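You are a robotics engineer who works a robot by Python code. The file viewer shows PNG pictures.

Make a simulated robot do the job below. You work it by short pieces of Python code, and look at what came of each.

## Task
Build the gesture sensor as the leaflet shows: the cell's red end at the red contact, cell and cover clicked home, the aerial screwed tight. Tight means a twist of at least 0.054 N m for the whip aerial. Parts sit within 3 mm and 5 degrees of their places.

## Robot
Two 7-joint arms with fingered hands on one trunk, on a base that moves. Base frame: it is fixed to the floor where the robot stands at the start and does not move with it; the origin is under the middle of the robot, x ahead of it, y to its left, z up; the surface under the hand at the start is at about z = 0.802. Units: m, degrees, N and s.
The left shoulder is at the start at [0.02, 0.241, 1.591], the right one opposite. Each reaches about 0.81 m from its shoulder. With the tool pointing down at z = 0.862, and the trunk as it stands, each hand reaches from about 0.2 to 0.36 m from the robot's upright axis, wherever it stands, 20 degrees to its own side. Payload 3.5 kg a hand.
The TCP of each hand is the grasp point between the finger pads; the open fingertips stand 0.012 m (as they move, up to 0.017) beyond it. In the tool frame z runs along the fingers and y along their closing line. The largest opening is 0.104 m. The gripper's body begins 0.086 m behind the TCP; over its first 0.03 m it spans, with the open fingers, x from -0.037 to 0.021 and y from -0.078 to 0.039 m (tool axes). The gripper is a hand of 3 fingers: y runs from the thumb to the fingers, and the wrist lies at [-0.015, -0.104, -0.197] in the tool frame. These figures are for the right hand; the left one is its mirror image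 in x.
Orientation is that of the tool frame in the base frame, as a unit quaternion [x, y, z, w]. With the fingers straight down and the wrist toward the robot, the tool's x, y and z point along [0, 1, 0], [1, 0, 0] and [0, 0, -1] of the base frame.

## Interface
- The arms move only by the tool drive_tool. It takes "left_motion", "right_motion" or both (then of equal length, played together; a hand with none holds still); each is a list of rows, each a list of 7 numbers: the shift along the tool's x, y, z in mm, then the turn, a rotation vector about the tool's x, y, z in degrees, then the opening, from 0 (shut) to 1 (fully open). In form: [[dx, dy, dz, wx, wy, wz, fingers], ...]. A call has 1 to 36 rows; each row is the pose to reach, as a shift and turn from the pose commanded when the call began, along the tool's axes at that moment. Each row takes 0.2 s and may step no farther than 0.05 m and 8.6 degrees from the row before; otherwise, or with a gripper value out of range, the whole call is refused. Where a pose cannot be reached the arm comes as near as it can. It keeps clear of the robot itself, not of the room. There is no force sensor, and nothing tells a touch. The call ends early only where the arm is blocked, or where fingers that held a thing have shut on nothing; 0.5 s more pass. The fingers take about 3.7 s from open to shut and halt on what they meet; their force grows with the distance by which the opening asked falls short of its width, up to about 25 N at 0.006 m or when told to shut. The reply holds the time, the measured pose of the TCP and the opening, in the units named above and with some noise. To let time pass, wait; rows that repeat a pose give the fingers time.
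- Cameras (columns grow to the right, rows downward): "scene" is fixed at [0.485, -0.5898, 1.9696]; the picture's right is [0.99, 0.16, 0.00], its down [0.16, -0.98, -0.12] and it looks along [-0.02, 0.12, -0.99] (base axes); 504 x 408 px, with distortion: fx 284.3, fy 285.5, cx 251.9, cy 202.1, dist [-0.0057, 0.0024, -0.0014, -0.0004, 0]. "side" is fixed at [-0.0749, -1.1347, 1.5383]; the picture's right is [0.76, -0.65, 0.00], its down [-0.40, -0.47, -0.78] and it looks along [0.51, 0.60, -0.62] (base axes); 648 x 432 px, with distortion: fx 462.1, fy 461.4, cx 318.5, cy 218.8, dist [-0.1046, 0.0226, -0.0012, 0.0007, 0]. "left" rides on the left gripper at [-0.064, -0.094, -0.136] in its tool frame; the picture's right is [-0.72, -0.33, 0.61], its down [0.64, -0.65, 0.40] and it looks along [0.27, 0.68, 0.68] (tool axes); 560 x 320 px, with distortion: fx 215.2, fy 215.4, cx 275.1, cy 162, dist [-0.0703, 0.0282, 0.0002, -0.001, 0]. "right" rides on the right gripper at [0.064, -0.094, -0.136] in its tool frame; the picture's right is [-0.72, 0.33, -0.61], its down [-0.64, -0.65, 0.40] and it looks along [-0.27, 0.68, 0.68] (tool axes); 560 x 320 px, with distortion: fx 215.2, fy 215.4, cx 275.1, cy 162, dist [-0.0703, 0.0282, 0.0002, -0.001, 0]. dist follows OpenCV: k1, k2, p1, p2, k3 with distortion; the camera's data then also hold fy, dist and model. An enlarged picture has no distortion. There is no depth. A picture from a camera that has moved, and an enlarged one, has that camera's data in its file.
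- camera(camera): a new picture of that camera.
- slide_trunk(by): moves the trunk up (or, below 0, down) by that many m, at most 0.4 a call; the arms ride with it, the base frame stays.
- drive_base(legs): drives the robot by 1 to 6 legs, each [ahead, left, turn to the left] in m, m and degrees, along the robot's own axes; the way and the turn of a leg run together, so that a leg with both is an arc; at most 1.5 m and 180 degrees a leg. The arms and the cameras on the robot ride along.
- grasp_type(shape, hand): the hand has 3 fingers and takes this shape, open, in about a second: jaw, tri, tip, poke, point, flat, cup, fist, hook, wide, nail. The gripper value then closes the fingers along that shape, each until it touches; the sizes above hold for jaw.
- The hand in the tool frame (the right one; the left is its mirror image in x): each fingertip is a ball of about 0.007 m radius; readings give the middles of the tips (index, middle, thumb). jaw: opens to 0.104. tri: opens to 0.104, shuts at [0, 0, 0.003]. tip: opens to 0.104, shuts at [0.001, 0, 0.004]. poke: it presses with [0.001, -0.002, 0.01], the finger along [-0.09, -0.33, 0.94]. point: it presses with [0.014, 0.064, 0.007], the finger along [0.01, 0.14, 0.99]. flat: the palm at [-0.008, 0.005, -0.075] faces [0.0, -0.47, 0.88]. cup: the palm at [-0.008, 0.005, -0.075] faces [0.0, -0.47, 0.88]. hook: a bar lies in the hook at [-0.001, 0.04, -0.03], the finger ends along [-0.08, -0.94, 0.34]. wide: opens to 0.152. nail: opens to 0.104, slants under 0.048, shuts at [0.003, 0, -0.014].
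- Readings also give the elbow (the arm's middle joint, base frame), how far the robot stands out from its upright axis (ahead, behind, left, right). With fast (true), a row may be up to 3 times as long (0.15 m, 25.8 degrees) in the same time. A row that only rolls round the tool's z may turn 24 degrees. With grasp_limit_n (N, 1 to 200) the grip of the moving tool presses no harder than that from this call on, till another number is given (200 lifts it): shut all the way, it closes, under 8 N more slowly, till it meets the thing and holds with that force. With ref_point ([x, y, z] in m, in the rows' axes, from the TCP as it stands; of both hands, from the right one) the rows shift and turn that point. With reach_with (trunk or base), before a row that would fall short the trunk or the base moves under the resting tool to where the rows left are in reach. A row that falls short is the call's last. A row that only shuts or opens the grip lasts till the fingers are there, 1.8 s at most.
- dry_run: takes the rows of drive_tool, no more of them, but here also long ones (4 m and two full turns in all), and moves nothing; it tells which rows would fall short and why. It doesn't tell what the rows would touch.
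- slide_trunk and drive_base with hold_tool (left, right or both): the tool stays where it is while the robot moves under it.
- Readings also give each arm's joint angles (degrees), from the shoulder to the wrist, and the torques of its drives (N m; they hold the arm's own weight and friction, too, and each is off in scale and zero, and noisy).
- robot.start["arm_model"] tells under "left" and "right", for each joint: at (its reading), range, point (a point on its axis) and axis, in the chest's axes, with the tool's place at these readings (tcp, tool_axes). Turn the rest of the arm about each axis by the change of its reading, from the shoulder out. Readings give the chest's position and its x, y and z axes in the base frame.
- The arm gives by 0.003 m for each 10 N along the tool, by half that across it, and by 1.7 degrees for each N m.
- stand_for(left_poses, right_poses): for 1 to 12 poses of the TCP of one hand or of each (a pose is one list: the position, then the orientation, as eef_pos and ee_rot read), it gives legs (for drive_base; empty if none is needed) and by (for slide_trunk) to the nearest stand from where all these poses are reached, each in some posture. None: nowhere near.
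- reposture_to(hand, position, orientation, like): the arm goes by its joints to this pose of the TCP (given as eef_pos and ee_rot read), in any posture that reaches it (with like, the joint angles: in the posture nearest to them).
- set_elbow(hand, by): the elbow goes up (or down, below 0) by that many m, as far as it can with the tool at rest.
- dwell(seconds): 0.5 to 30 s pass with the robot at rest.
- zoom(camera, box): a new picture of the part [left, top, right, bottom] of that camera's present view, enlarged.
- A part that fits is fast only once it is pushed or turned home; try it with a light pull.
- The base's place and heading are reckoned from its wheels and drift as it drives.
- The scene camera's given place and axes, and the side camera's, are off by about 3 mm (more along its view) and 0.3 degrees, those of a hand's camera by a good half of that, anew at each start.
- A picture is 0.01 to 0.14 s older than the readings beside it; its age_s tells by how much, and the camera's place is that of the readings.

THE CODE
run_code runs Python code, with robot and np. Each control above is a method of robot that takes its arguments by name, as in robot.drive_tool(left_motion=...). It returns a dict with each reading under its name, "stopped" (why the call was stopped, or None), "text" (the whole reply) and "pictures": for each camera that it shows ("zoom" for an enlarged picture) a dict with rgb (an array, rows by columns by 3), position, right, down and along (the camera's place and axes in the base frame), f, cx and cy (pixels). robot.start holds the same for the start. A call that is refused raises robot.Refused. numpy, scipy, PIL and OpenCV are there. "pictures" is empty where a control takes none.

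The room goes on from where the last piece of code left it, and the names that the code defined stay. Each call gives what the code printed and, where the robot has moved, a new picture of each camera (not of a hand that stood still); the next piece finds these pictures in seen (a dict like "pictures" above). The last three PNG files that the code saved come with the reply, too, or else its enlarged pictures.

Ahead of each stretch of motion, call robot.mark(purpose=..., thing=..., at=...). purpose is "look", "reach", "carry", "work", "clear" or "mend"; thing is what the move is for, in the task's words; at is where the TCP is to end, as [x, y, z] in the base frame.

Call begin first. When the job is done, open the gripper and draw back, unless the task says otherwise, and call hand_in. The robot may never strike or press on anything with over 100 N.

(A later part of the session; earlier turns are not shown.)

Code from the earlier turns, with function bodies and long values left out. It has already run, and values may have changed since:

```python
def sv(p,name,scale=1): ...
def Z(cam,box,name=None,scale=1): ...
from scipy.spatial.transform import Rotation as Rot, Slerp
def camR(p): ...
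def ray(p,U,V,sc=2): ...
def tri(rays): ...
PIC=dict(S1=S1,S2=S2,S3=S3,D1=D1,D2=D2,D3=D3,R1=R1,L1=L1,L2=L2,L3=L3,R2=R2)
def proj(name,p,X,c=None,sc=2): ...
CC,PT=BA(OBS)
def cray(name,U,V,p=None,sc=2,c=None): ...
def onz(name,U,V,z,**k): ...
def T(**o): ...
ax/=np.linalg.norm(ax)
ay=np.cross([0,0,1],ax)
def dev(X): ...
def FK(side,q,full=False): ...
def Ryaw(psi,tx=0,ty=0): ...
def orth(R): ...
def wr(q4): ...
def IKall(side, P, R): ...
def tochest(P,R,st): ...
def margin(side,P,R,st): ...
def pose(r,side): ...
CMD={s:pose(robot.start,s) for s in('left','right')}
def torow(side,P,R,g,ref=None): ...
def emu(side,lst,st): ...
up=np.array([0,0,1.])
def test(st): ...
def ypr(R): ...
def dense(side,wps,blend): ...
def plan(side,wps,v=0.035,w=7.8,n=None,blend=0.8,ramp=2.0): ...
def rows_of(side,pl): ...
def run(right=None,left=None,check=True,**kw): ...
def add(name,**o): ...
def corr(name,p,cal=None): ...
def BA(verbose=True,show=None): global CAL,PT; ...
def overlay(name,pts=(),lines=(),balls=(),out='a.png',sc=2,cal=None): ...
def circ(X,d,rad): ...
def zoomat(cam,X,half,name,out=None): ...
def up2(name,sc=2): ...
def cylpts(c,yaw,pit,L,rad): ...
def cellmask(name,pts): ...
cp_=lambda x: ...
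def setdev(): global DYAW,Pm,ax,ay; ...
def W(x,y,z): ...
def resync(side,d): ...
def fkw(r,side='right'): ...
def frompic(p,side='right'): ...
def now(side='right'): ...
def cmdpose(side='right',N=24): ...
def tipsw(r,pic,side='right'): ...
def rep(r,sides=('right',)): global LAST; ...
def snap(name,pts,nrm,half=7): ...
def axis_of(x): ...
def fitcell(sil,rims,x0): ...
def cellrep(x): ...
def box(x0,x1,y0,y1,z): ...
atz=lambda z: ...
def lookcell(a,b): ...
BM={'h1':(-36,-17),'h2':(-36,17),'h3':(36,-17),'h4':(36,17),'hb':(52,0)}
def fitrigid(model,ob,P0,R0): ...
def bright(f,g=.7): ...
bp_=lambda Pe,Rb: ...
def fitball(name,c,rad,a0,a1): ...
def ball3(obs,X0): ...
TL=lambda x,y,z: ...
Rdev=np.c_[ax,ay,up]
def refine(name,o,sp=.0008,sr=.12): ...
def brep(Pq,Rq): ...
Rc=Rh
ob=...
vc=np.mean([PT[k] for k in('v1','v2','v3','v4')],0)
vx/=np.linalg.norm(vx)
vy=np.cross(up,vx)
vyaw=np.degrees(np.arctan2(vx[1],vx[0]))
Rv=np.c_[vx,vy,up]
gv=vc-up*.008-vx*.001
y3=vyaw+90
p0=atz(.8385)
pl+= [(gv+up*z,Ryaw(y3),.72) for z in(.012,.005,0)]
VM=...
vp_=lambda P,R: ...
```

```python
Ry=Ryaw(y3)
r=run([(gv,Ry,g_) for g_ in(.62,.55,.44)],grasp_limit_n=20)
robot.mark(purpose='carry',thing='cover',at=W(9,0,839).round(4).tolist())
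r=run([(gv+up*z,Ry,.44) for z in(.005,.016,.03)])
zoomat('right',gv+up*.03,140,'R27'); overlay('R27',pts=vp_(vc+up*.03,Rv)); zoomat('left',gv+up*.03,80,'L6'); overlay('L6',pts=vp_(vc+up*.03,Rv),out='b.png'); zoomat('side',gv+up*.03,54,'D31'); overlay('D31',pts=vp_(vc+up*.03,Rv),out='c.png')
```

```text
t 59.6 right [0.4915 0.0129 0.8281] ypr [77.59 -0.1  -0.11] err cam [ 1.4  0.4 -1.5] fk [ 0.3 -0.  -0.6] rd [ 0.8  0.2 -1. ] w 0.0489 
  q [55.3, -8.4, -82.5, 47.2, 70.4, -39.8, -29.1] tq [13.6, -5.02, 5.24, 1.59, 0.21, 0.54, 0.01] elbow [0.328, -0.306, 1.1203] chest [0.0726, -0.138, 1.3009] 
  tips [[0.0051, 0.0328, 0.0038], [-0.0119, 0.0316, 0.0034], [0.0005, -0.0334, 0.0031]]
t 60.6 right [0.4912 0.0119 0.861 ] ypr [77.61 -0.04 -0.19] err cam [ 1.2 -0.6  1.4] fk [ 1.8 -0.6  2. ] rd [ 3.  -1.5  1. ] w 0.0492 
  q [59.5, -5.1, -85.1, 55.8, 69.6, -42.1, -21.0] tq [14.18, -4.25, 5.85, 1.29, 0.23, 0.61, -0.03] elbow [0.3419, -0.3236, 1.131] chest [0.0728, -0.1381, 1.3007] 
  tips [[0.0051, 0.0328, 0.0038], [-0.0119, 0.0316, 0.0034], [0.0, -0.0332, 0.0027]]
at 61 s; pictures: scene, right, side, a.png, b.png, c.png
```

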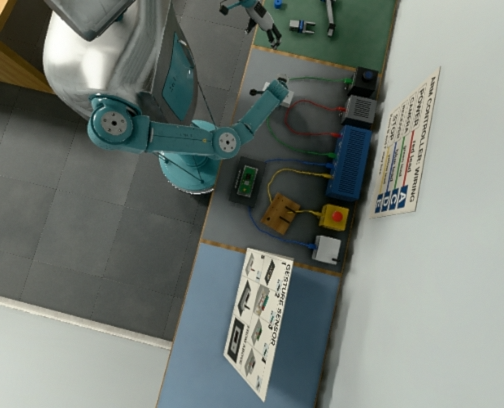

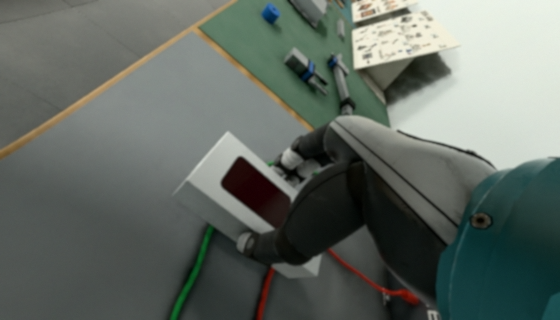

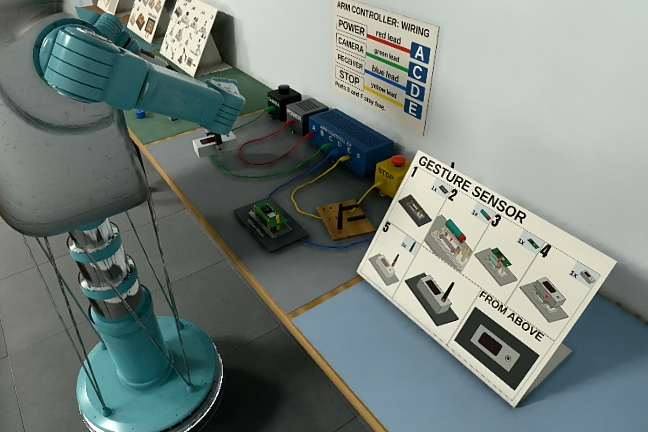

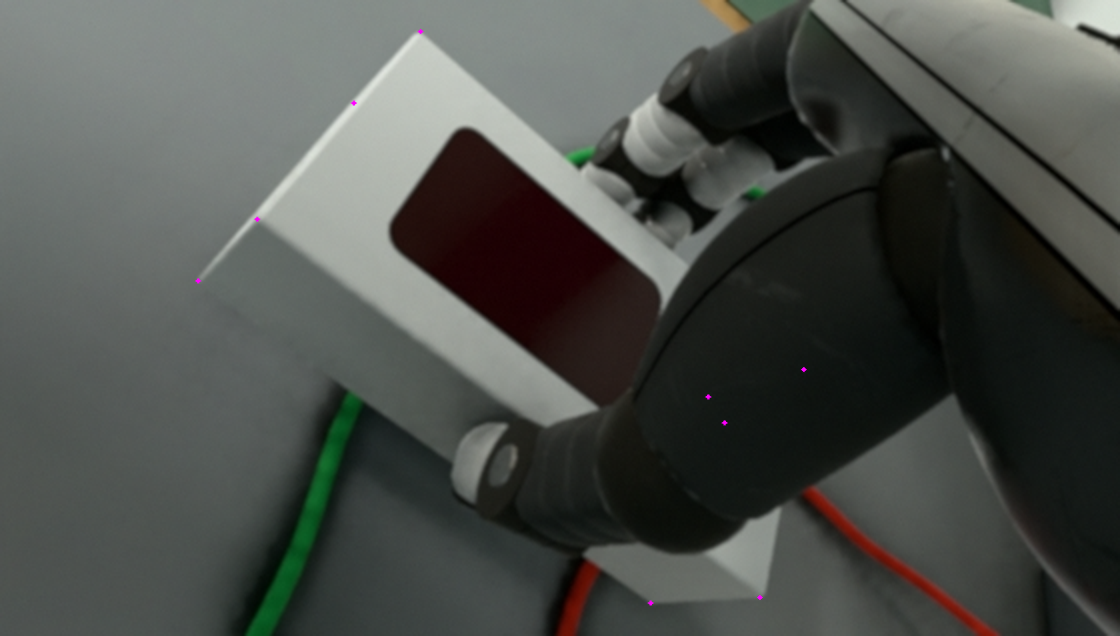

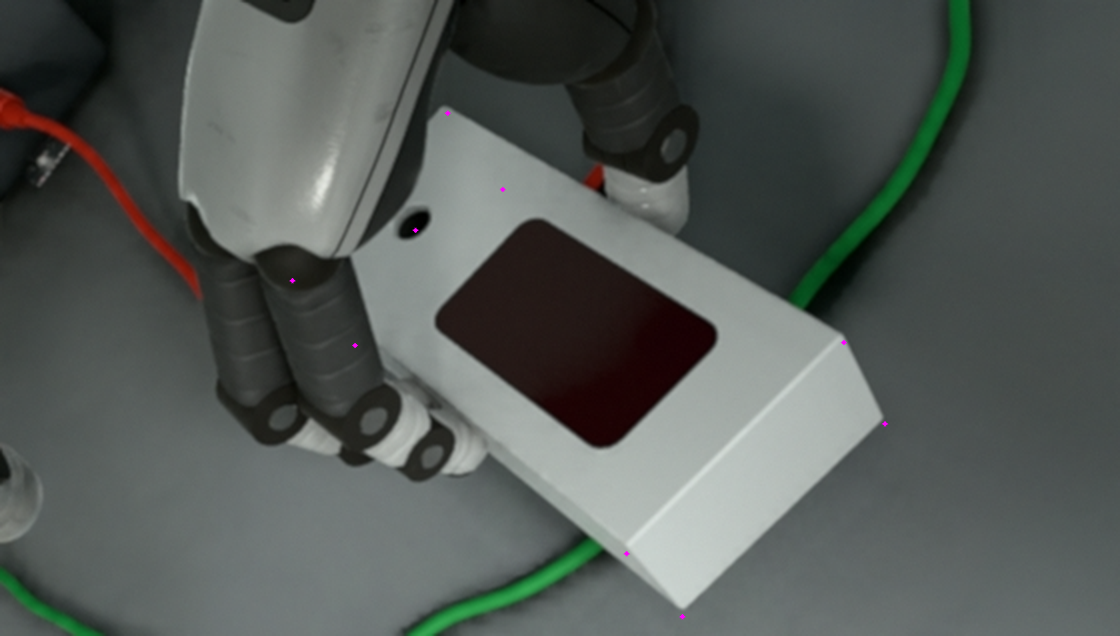

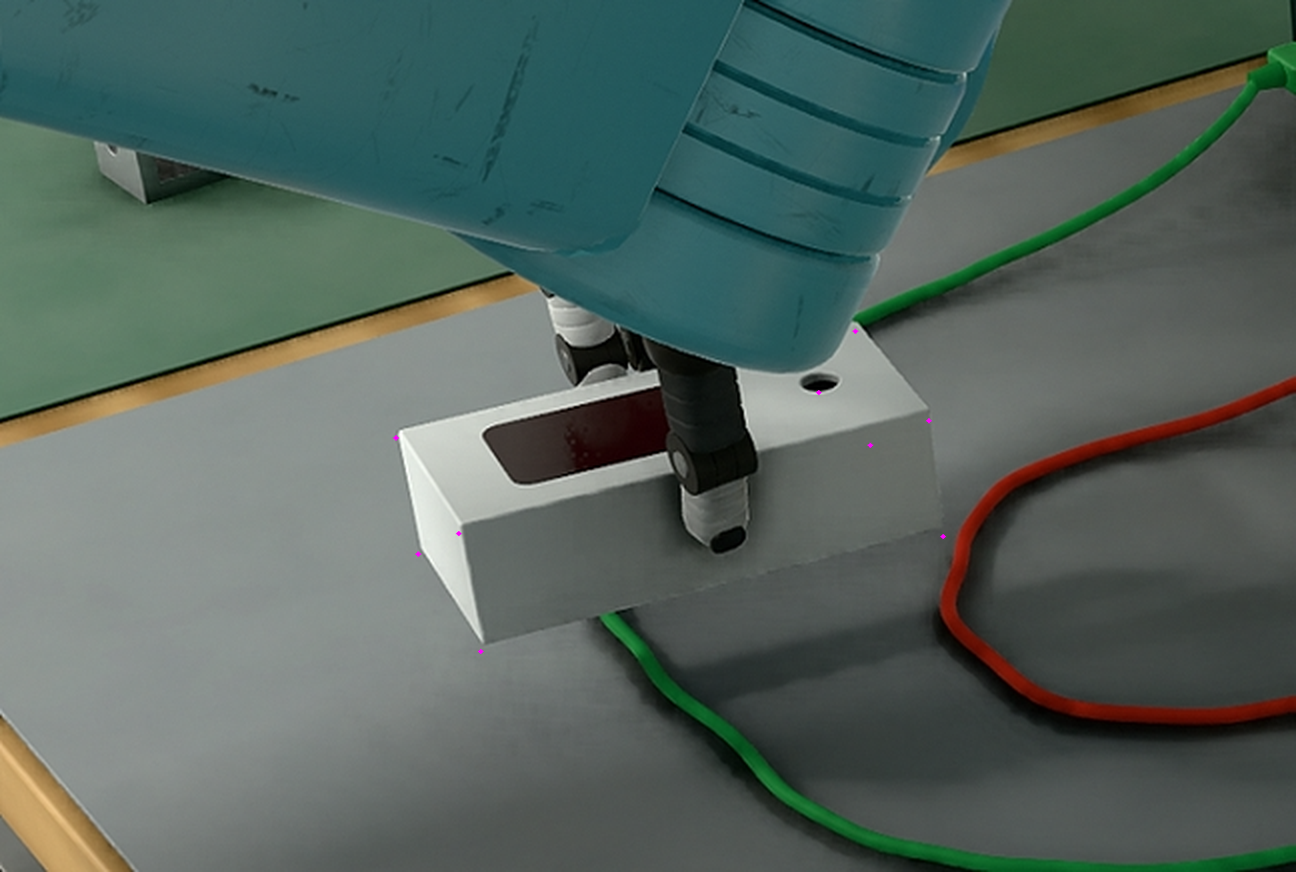

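```python
VM={k:(v[0]*61.75/62,v[1]*27.6/28,v[2]) if k!='vh' else (41.7,0,0) for k,v in VM.items()}
Pq,Rq=fitrigid(VM,{'R27':dict(v1=(420,30),v2=(259,218),v2b=(197,280),v4=(763,597),v4b=(651,603)),'D31':dict(v1=(400,431),v2=(464,524),v2b=(484,644),v4=(928,409),vh=(820,383),v4b=(942,526))},vc+up*.03,Rv)
P,R=now(); tv=R.T@(Pq-P); Rtv=R.T@Rq; print((tv*1000).round(1),Rtv.round(3))
Rh=Ryaw(ypr(Rdev@Rtv.T)[0]+.15); Ph=W(10,0,862)-Rh@tv; print(Ph,ypr(Rdev@Rtv.T))
p0=CMD['right'][0]; m=lambda t,z: np.r_[(p0*(1-t)+Ph*t)[:2],z]
pl=plan('right',[(m(.15,.89),Ryaw(66),.44),(m(.85,.905),Ryaw(2),.44),(m(1,.897),Rh,.44),(m(1,.882),Rh,.44)],v=.034,blend=.4,ramp=2.5)
pl+=[(m(1,z),Rh,.44) for z in(.874,.865,.857,Ph[2])]; print(len(pl))
r=run(pl)
zoomat('right',now()[0],140,'R28','a.png'); zoomat('side',W(10,0,845),54,'D32','b.png'); zoomat('scene',W(30,0,845),28,'S13','c.png')
```

```text
res [ 1.1 -0.2  1.   1.6  1.5  2.3  5.1  0.5  5.2  0.3 -4.3  0.6 -4.6  0.7 -2.9 -0.7 -0.7  3.1 -3.3  2.2 -0.6  2.5]
[ 0.3 -0.8 -9.2] [[-1.     0.005 -0.006]
 [ 0.005  1.     0.004]
 [ 0.007  0.004 -1.   ]]
[ 0.4255 -0.3608  0.8528] [-6.3376 -0.2452 -0.3724]
19
t 64.8 right [ 0.4257 -0.3611  0.8536] ypr [-6.15 -0.1  -0.14] err cam [ 0.2 -0.3  0.9] fk [ 0.2 -0.3  0.9] rd [1.  0.6 0. ] w 0.049 
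  q [28.0, 52.7, -68.4, 121.0, 4.0, -71.4, 80.6] tq [7.09, 5.03, 5.51, 1.91, -0.73, 0.19, 0.07] elbow [0.1869, -0.5999, 1.1177] chest [0.0728, -0.138, 1.3004] 
  tips [[0.0051, 0.0328, 0.0038], [-0.0119, 0.0316, 0.0034], [0.0, -0.0332, 0.0027]]
at 65 s; pictures: scene, right, side, a.png, b.png, c.png
```

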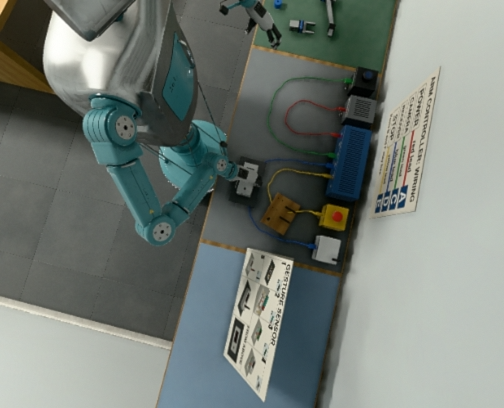

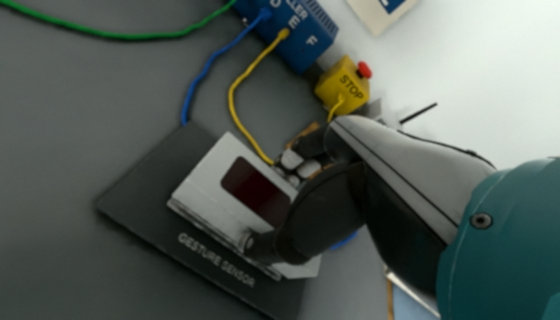

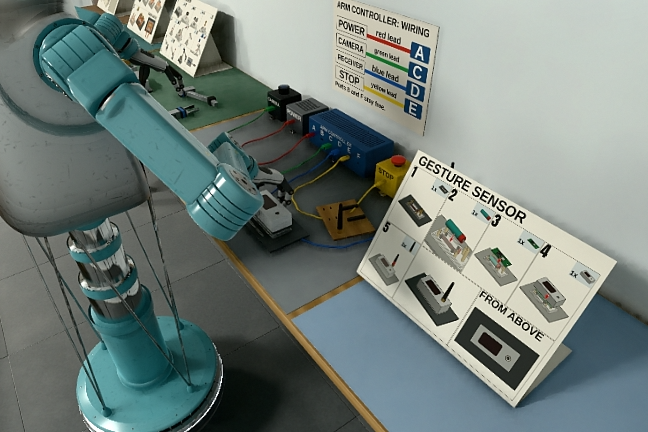

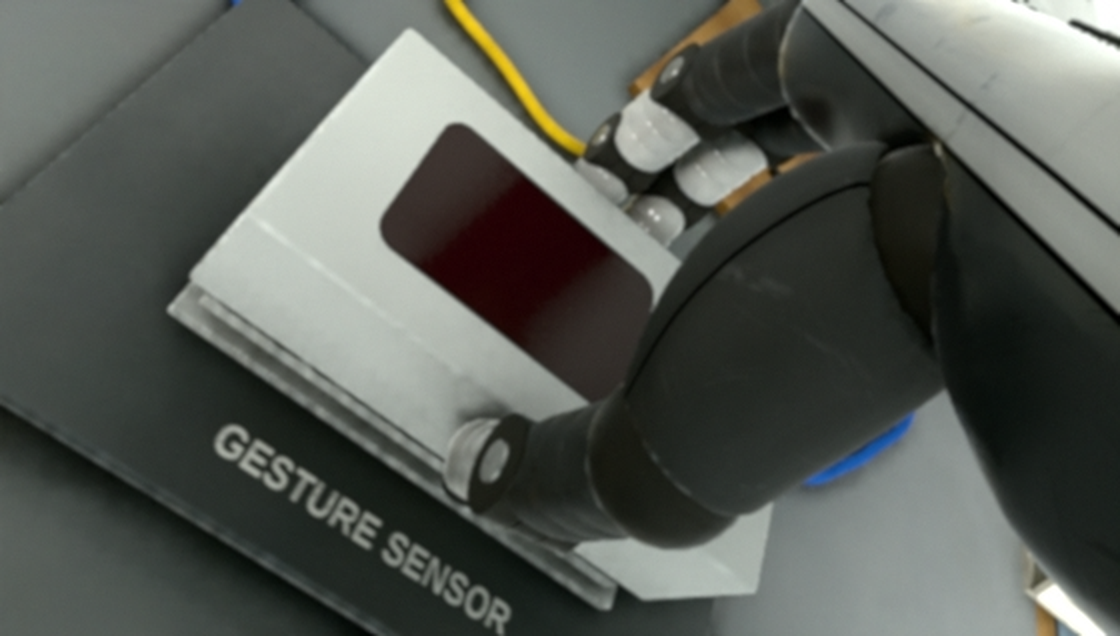

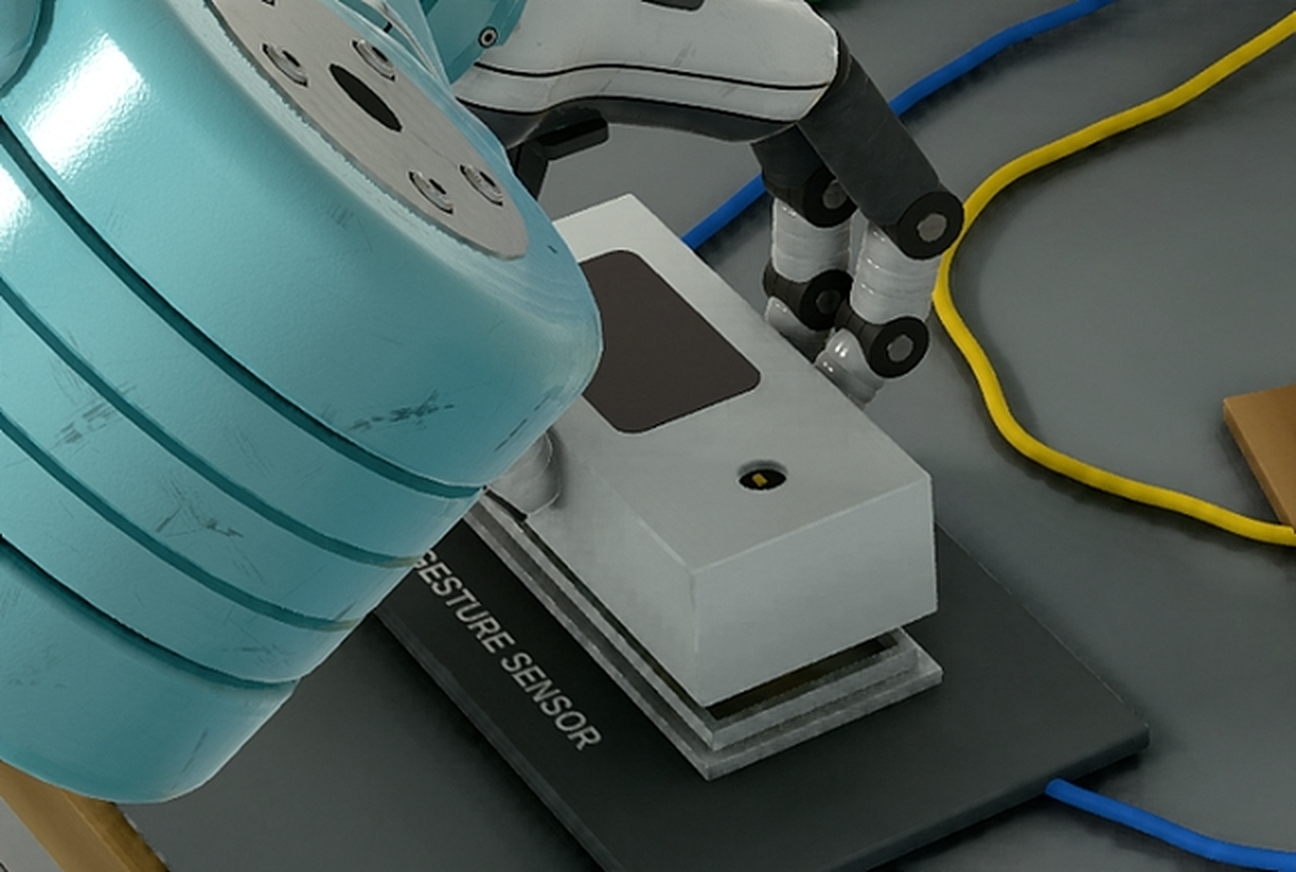

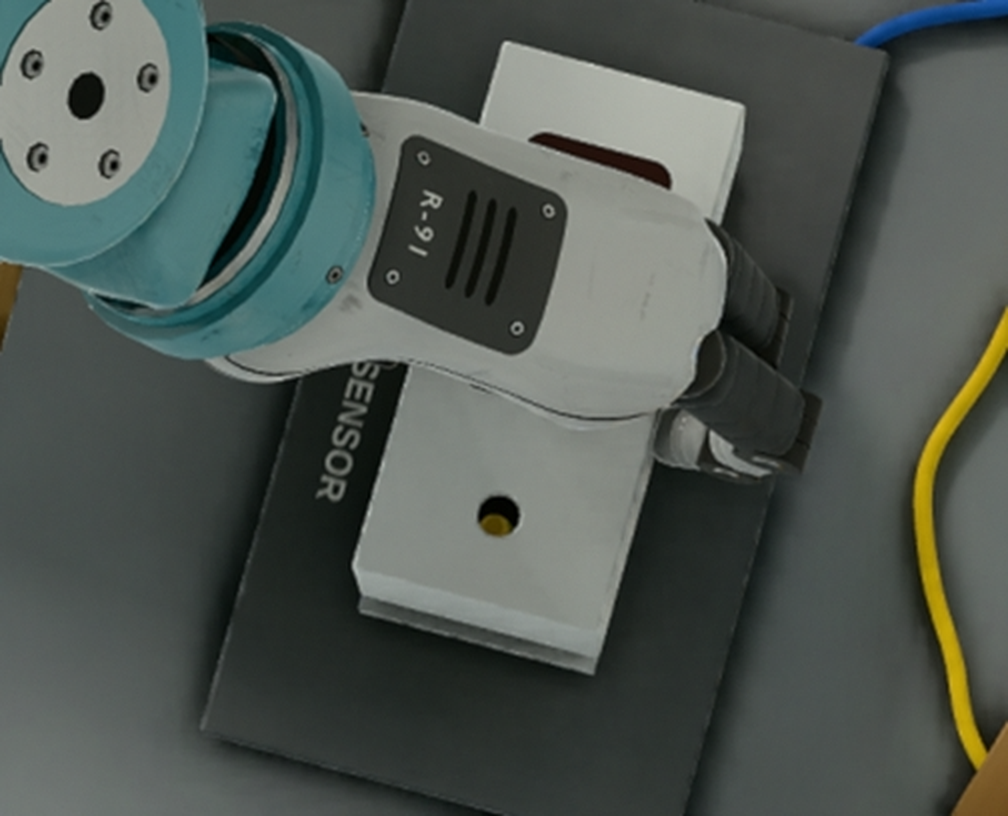

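```python
refine('R28',dict(c1=(166,310),c3=(608,610)))
ob={'S13':dict(v2=(504,40),v1=(744,103),v4=(352,566),v3=(595,631),vh=(498,515)),'D32':dict(v1=(629,193),v3=(930,474),v4=(692,572),v4b=(703,708),v3b=(937,609),vh=(763,475)),'R28':dict(v1=(409,26),v2=(249,212),v2b=(187,276),v4=(755,592),v4b=(641,600))}
def vrep(Pq,Rq):
    print('top',dev(Pq).round(2),'bottom',dev(Pq+Rq@[0,0,-.034]).round(2),'hole',dev(Pq+Rq@[.0417,0,0]).round(2),'rot',np.degrees(Rot.from_matrix(Rdev.T@Rq).as_rotvec()).round(2))
for use in(('S13','D32'),('D32','R28'),('S13','D32','R28')):
    Pq,Rq=fitrigid(VM,{n:ob[n] for n in use},W(10,0,862),Rdev); vrep(Pq,Rq)
for k in('c1','c2','c3','c4'): print(k,dev(PT[k]).round(2))
print(dev(np.mean([PT[k] for k in('c1','c2','c3','c4')],0)))
```

```text
refine [ 0.85  1.04 -0.27] [ 0.07 -0.03 -0.1 ] [ 0.3 -0.7 -0.7  0.3]
res [-0.1  0.  -1.5  0.9  1.2  0.2 -0.2  0.9  0.4 -2.5  0.8  0.2  0.   2.5 -0.   1.   0.5 -2.2 -0.1 -0.9 -1.5 -0.7]
top [  8.     0.58 861.38] bottom [  8.25   0.62 827.38] hole [ 49.7    0.37 861.68] rot [ 0.08 -0.42 -0.28]
res [ 2.8 -1.7  1.4  3.5  1.   0.8  0.4 -2.6  0.1  0.  -0.2 -0.7 -0.3 -0.4 -3.8  0.2 -1.1 -0.  -0.5  2.   2.6  0.5]
top [  8.25   0.83 861.7 ] bottom [  8.31   0.71 827.7 ] hole [ 49.95   0.54 861.77] rot [-0.19 -0.1  -0.39]
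res [ 0.6 -0.1 -0.7  1.4  1.3  1.  -0.2  2.1  0.5 -1.6  2.  -2.3  1.   3.2  0.7  0.8  0.2 -2.7 -0.2 -0.4 -0.6 -0.9 -0.5 -0.6 -4.2  0.5 -1.5  0.  -0.6  2.3  2.5
  0.4]
top [  8.21   0.73 861.79] bottom [  8.25   0.66 827.79] hole [ 49.91   0.47 861.83] rot [-0.12 -0.06 -0.36]
c1 [-52.05 -28.3  813.28]
c2 [-51.97  27.79 813.92]
c3 [ 71.74 -28.25 812.9 ]
c4 [ 71.93  27.64 813.15]
[  9.9138  -0.2792 813.3122]
at 65 s; pictures: none, as the robot has not moved
```

```python
Pc=CMD['right'][0]+(ax*1.6+ay*-.8)/1000; Rc=Ryaw(ypr(Rh)[0]+.3)
r=run([(atz(z),Rc,.44) for z in(.8515,.8485,.8453)])
def lookcov(a,b,c,z):
    zoomat('right',now()[0],140,a); zoomat('side',W(10,0,845),54,b); zoomat('scene',W(30,0,845),28,c)
    for n,o in zip((a,b,c),'abc'): overlay(n,pts=vp_(W(9.9,-.25,z),Rdev),out=o+'.png')
lookcov('R29','D33','S14',854)
```

```text
t 65.8 right [ 0.4258 -0.362   0.8445] ypr [-5.6  -0.11 -0.06] err cam [ 1.3  0.3 -0.8] fk [-0.   0.3  0.1] rd [ 1.4  0.6 -0.3] w 0.049 
  q [27.3, 52.6, -68.7, 119.7, 3.1, -69.6, 80.6] tq [8.04, 6.13, 5.58, 2.23, -0.57, 0.24, -0.01] elbow [0.186, -0.6033, 1.1148] chest [0.0727, -0.138, 1.3004] 
  tips [[0.0051, 0.0328, 0.0038], [-0.0119, 0.0316, 0.0034], [0.0, -0.0332, 0.0027]]
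at 66 s; pictures: scene, right, side, a.png, b.png, c.png
```

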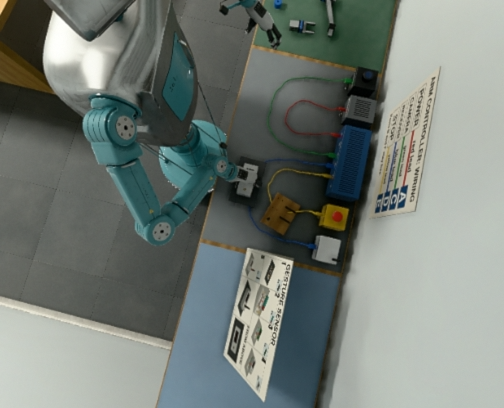

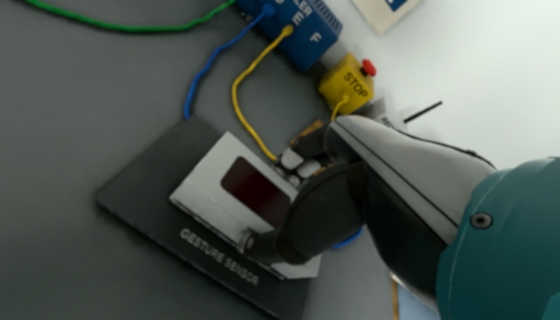

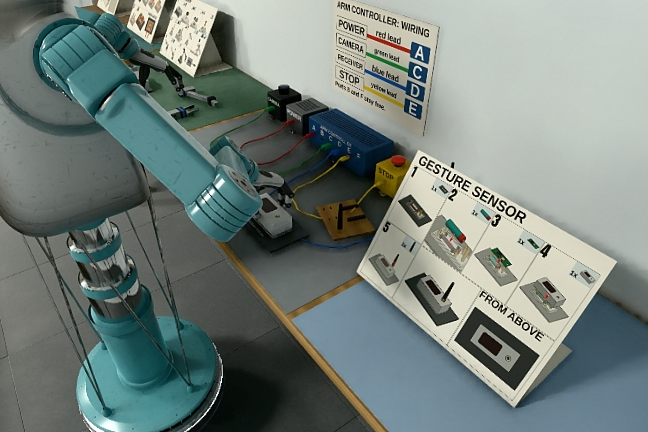

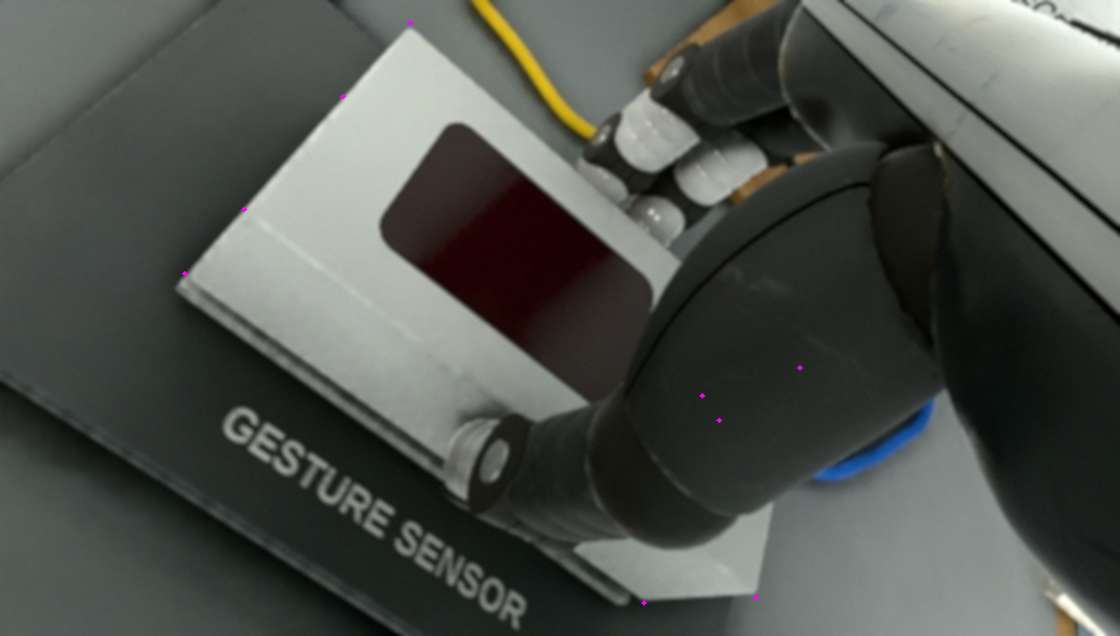

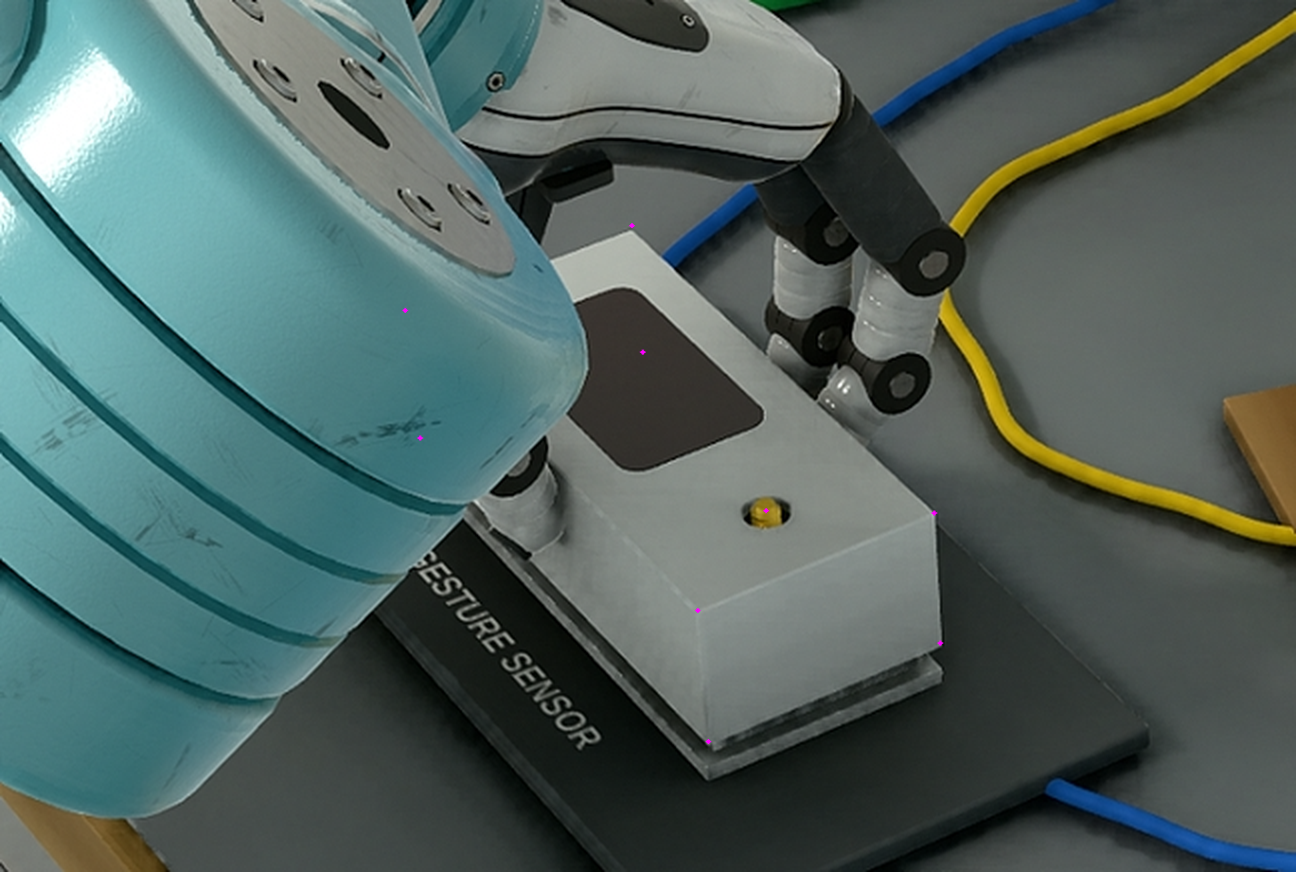

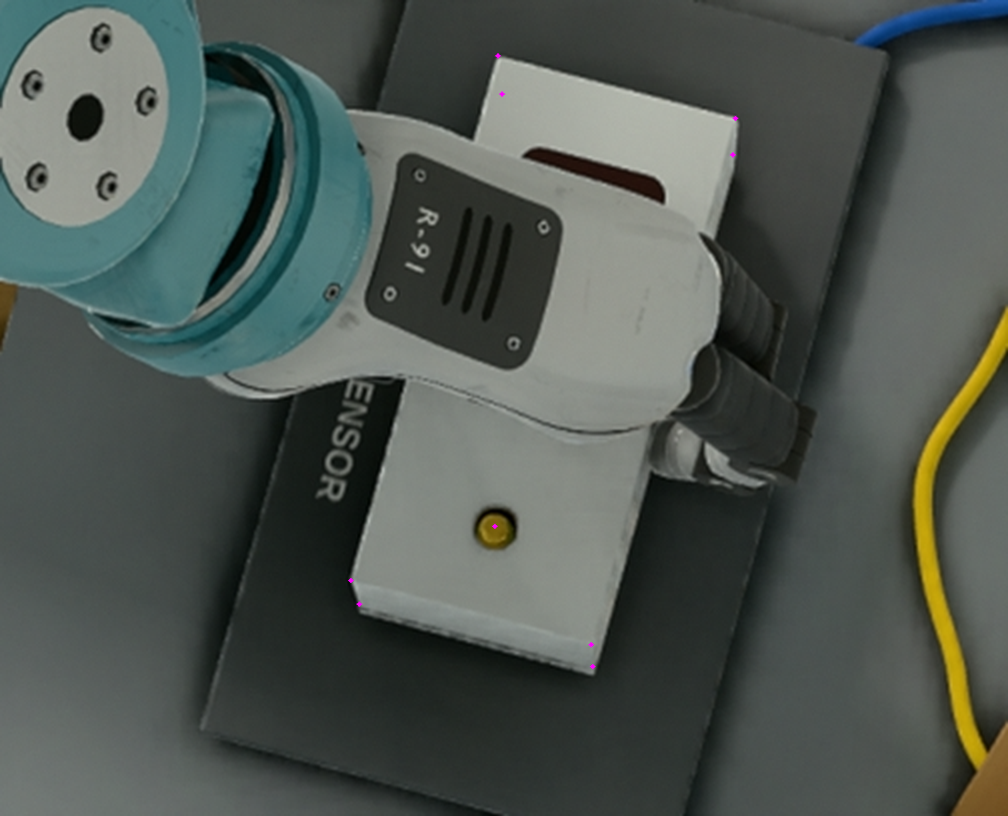

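```python
robot.mark(purpose='work',thing='cover',at=atz(.839).round(4).tolist())
r=run([(atz(z),Rc,.44) for z in(.843,.8405,.838,.8355,.8335)])
lookcov('R30','D34','S15',847.3)
```

```text
t 67.1 right [ 0.4259 -0.3619  0.8383] ypr [-5.66 -0.28  0.06] err cam [1.3 0.4 4.8] fk [ 0.7 -0.1  6.7] rd [ 0.7 -1.   6.2] w 0.0493 
  q [27.9, 52.4, -70.0, 118.3, 2.5, -68.3, 81.7] tq [3.82, 5.21, 2.23, -0.17, 0.15, 0.04, -0.06] elbow [0.191, -0.6006, 1.1133] chest [0.0711, -0.138, 1.301] 
  tips [[0.0063, 0.0308, 0.0038], [-0.0113, 0.0315, 0.003], [0.0, -0.0332, 0.0027]]
at 67 s; pictures: scene, right, side, a.png, b.png, c.png
```

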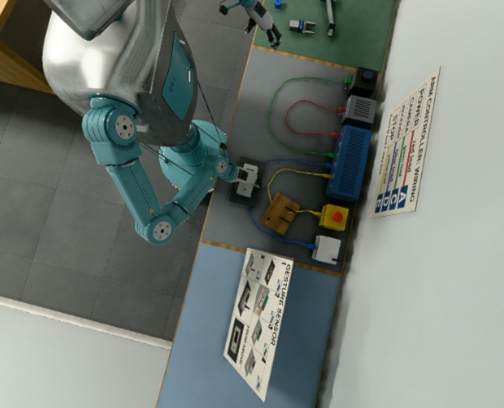

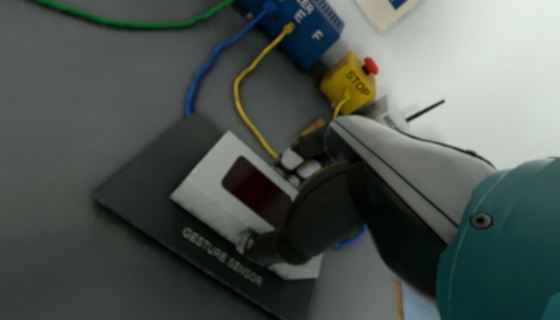

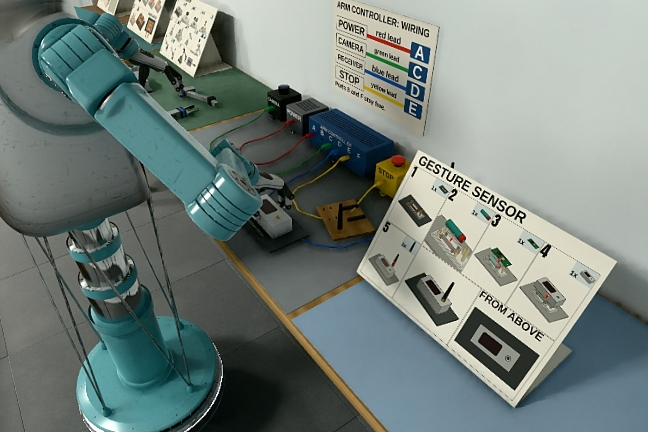

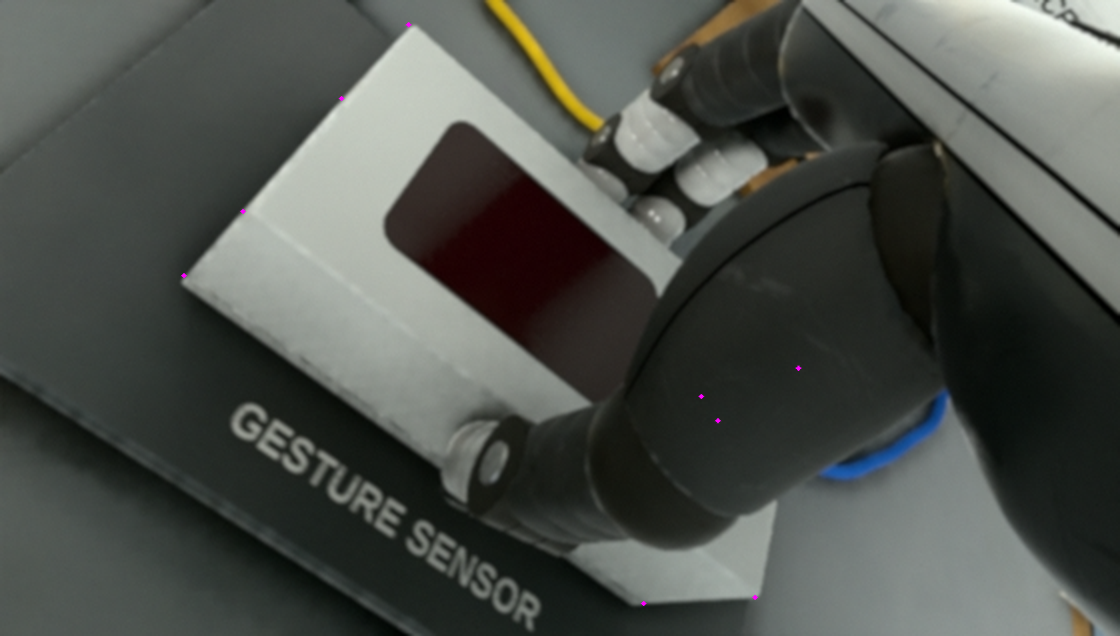

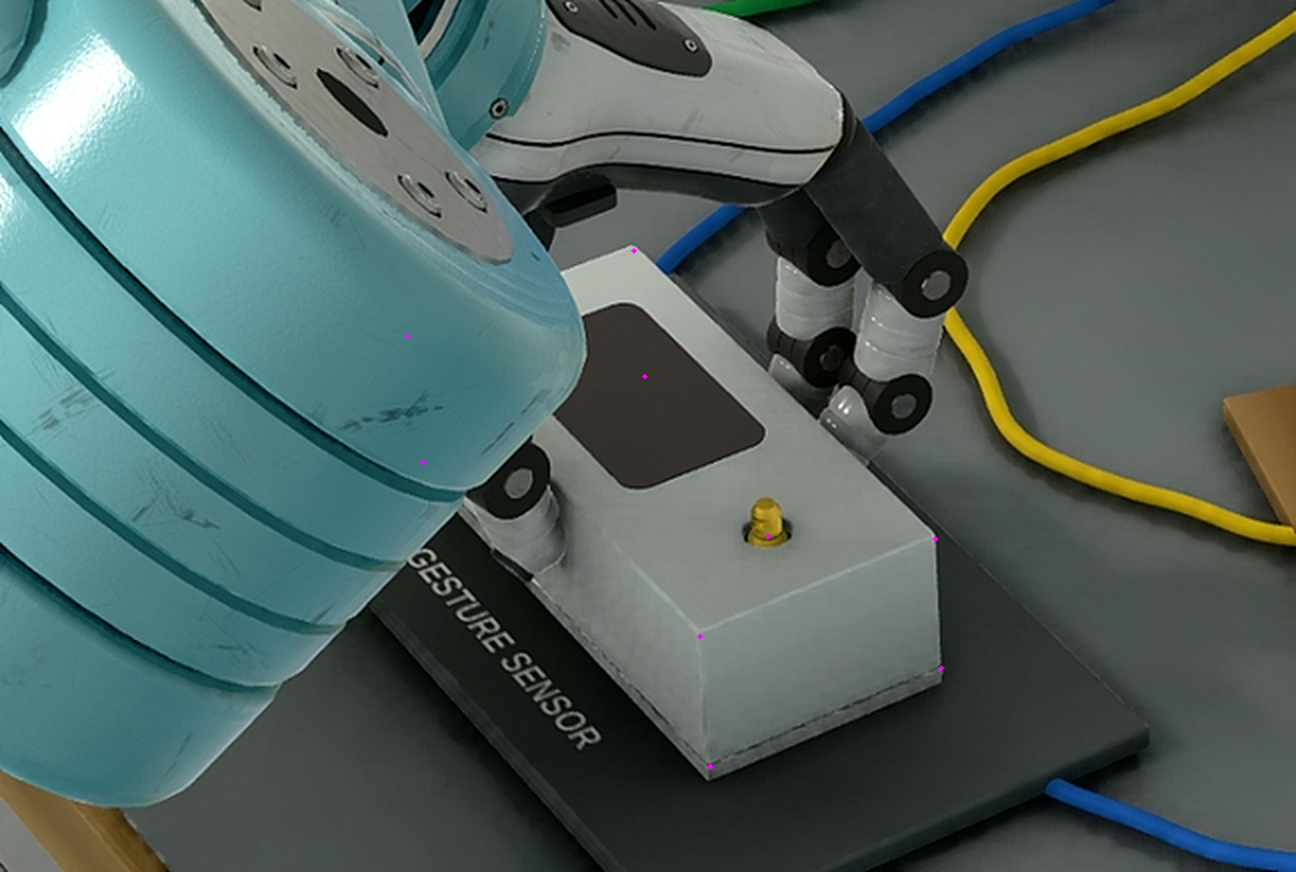

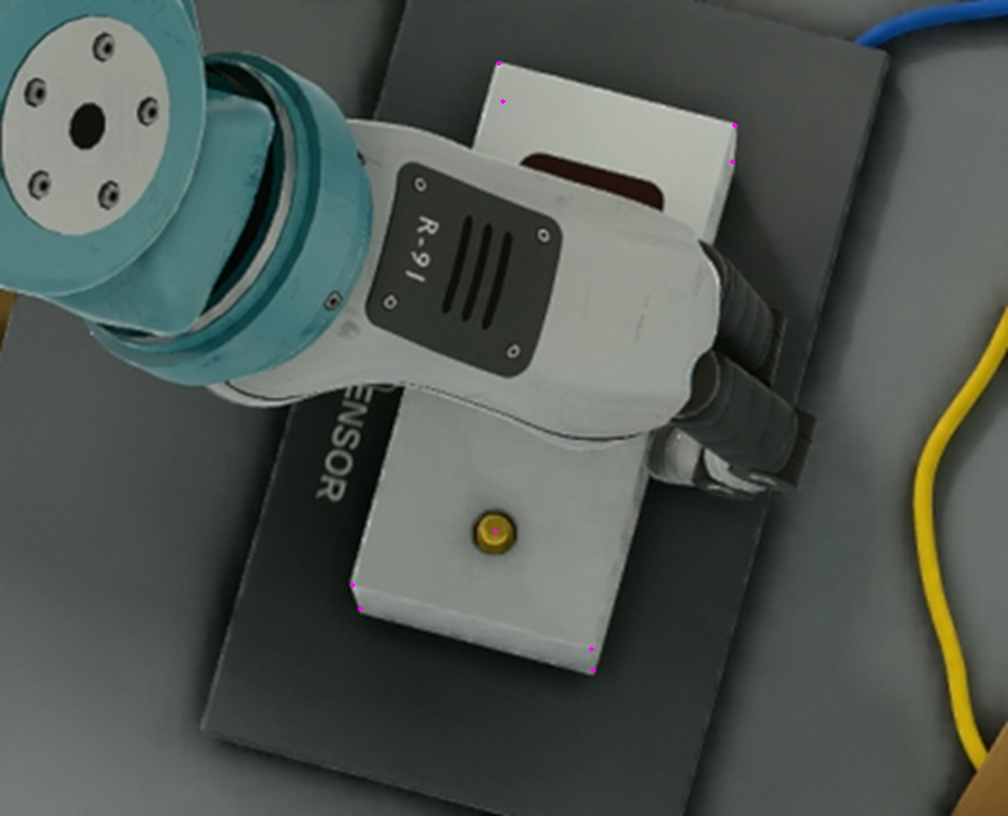

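```python
zoomat('side',W(65,0,828),22,'D35','a.png'); zoomat('right',W(-40,-28,815),47,'R31','b.png')
```

```text
at 67 s; pictures: a.png, b.png
```

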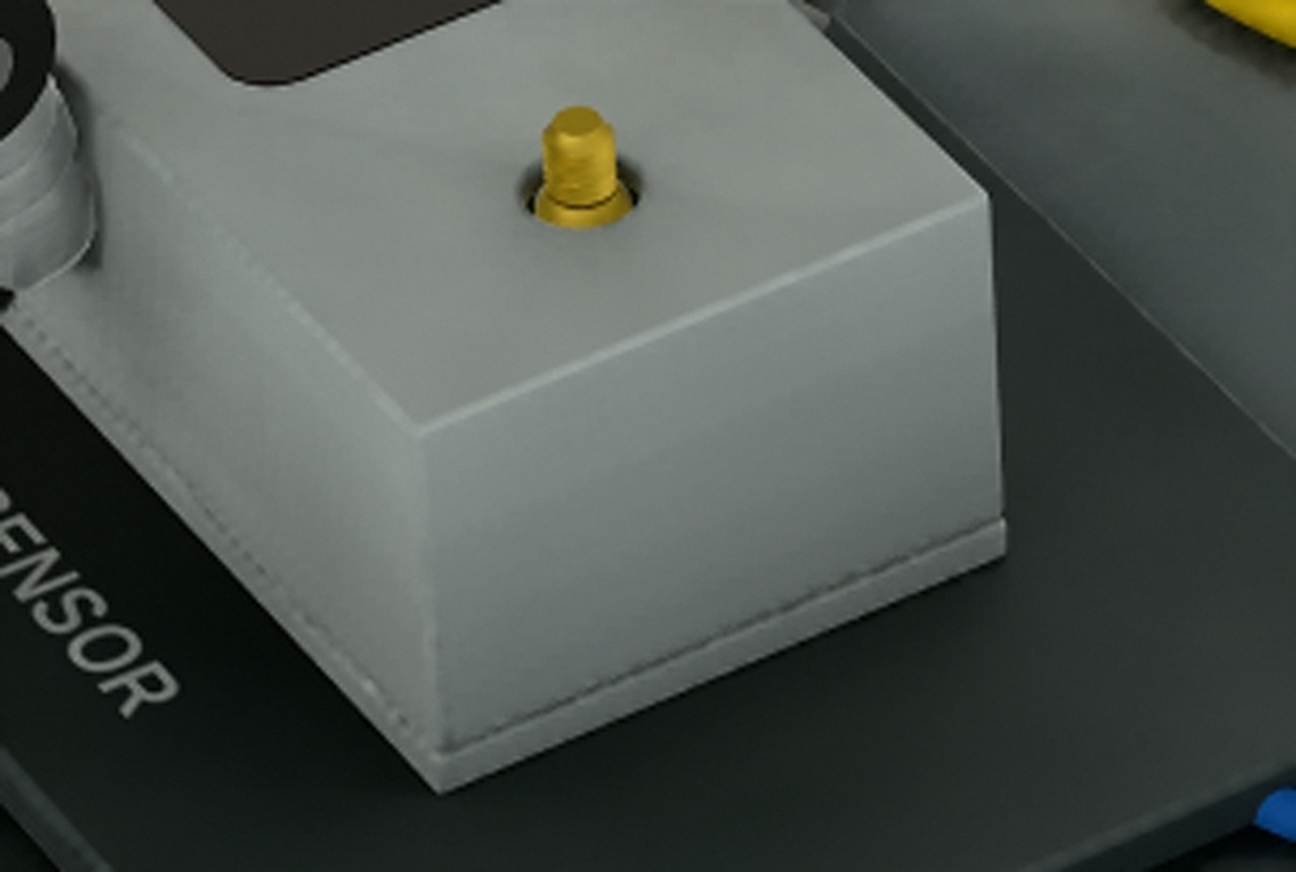

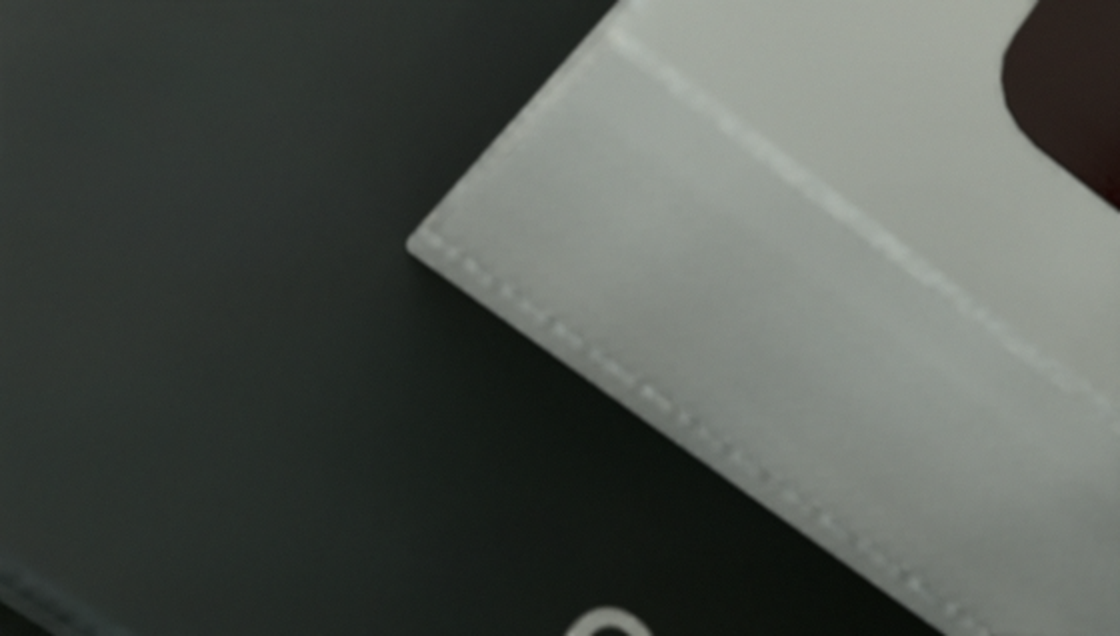

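```python
r=run([(atz(z),Rc,.44) for z in(.837,.8405,.8425)])
zoomat('side',W(65,0,828),22,'D36'); a=up2('D35').astype(int); b=up2('D36').astype(int); sv(np.clip(128+3*(b-a),0,255).astype(np.uint8),'a.png')
zoomat('side',(0.533,-0.503,.85),36,'D37','b.png'); zoomat('scene',(0.533,-0.503,.85),14,'S16','c.png')
```

```text
t 67.8 right [ 0.4248 -0.3615  0.8406] ypr [-5.79 -0.05 -0.2 ] err cam [ 0.3  0.8 -1.9] fk [-0.4  0.7 -1.8] rd [ 0.7 -0.  -1.1] w 0.0496 
  q [27.8, 52.4, -69.9, 119.0, 2.8, -69.2, 81.4] tq [7.52, 4.84, 6.23, 2.66, -0.74, 0.19, 0.04] elbow [0.191, -0.6006, 1.1133] chest [0.0736, -0.1384, 1.3004] 
  tips [[0.0059, 0.0325, 0.004], [-0.0103, 0.0316, 0.004], [0.0007, -0.0329, 0.0029]]
at 68 s; pictures: scene, side, a.png, b.png, c.png
```

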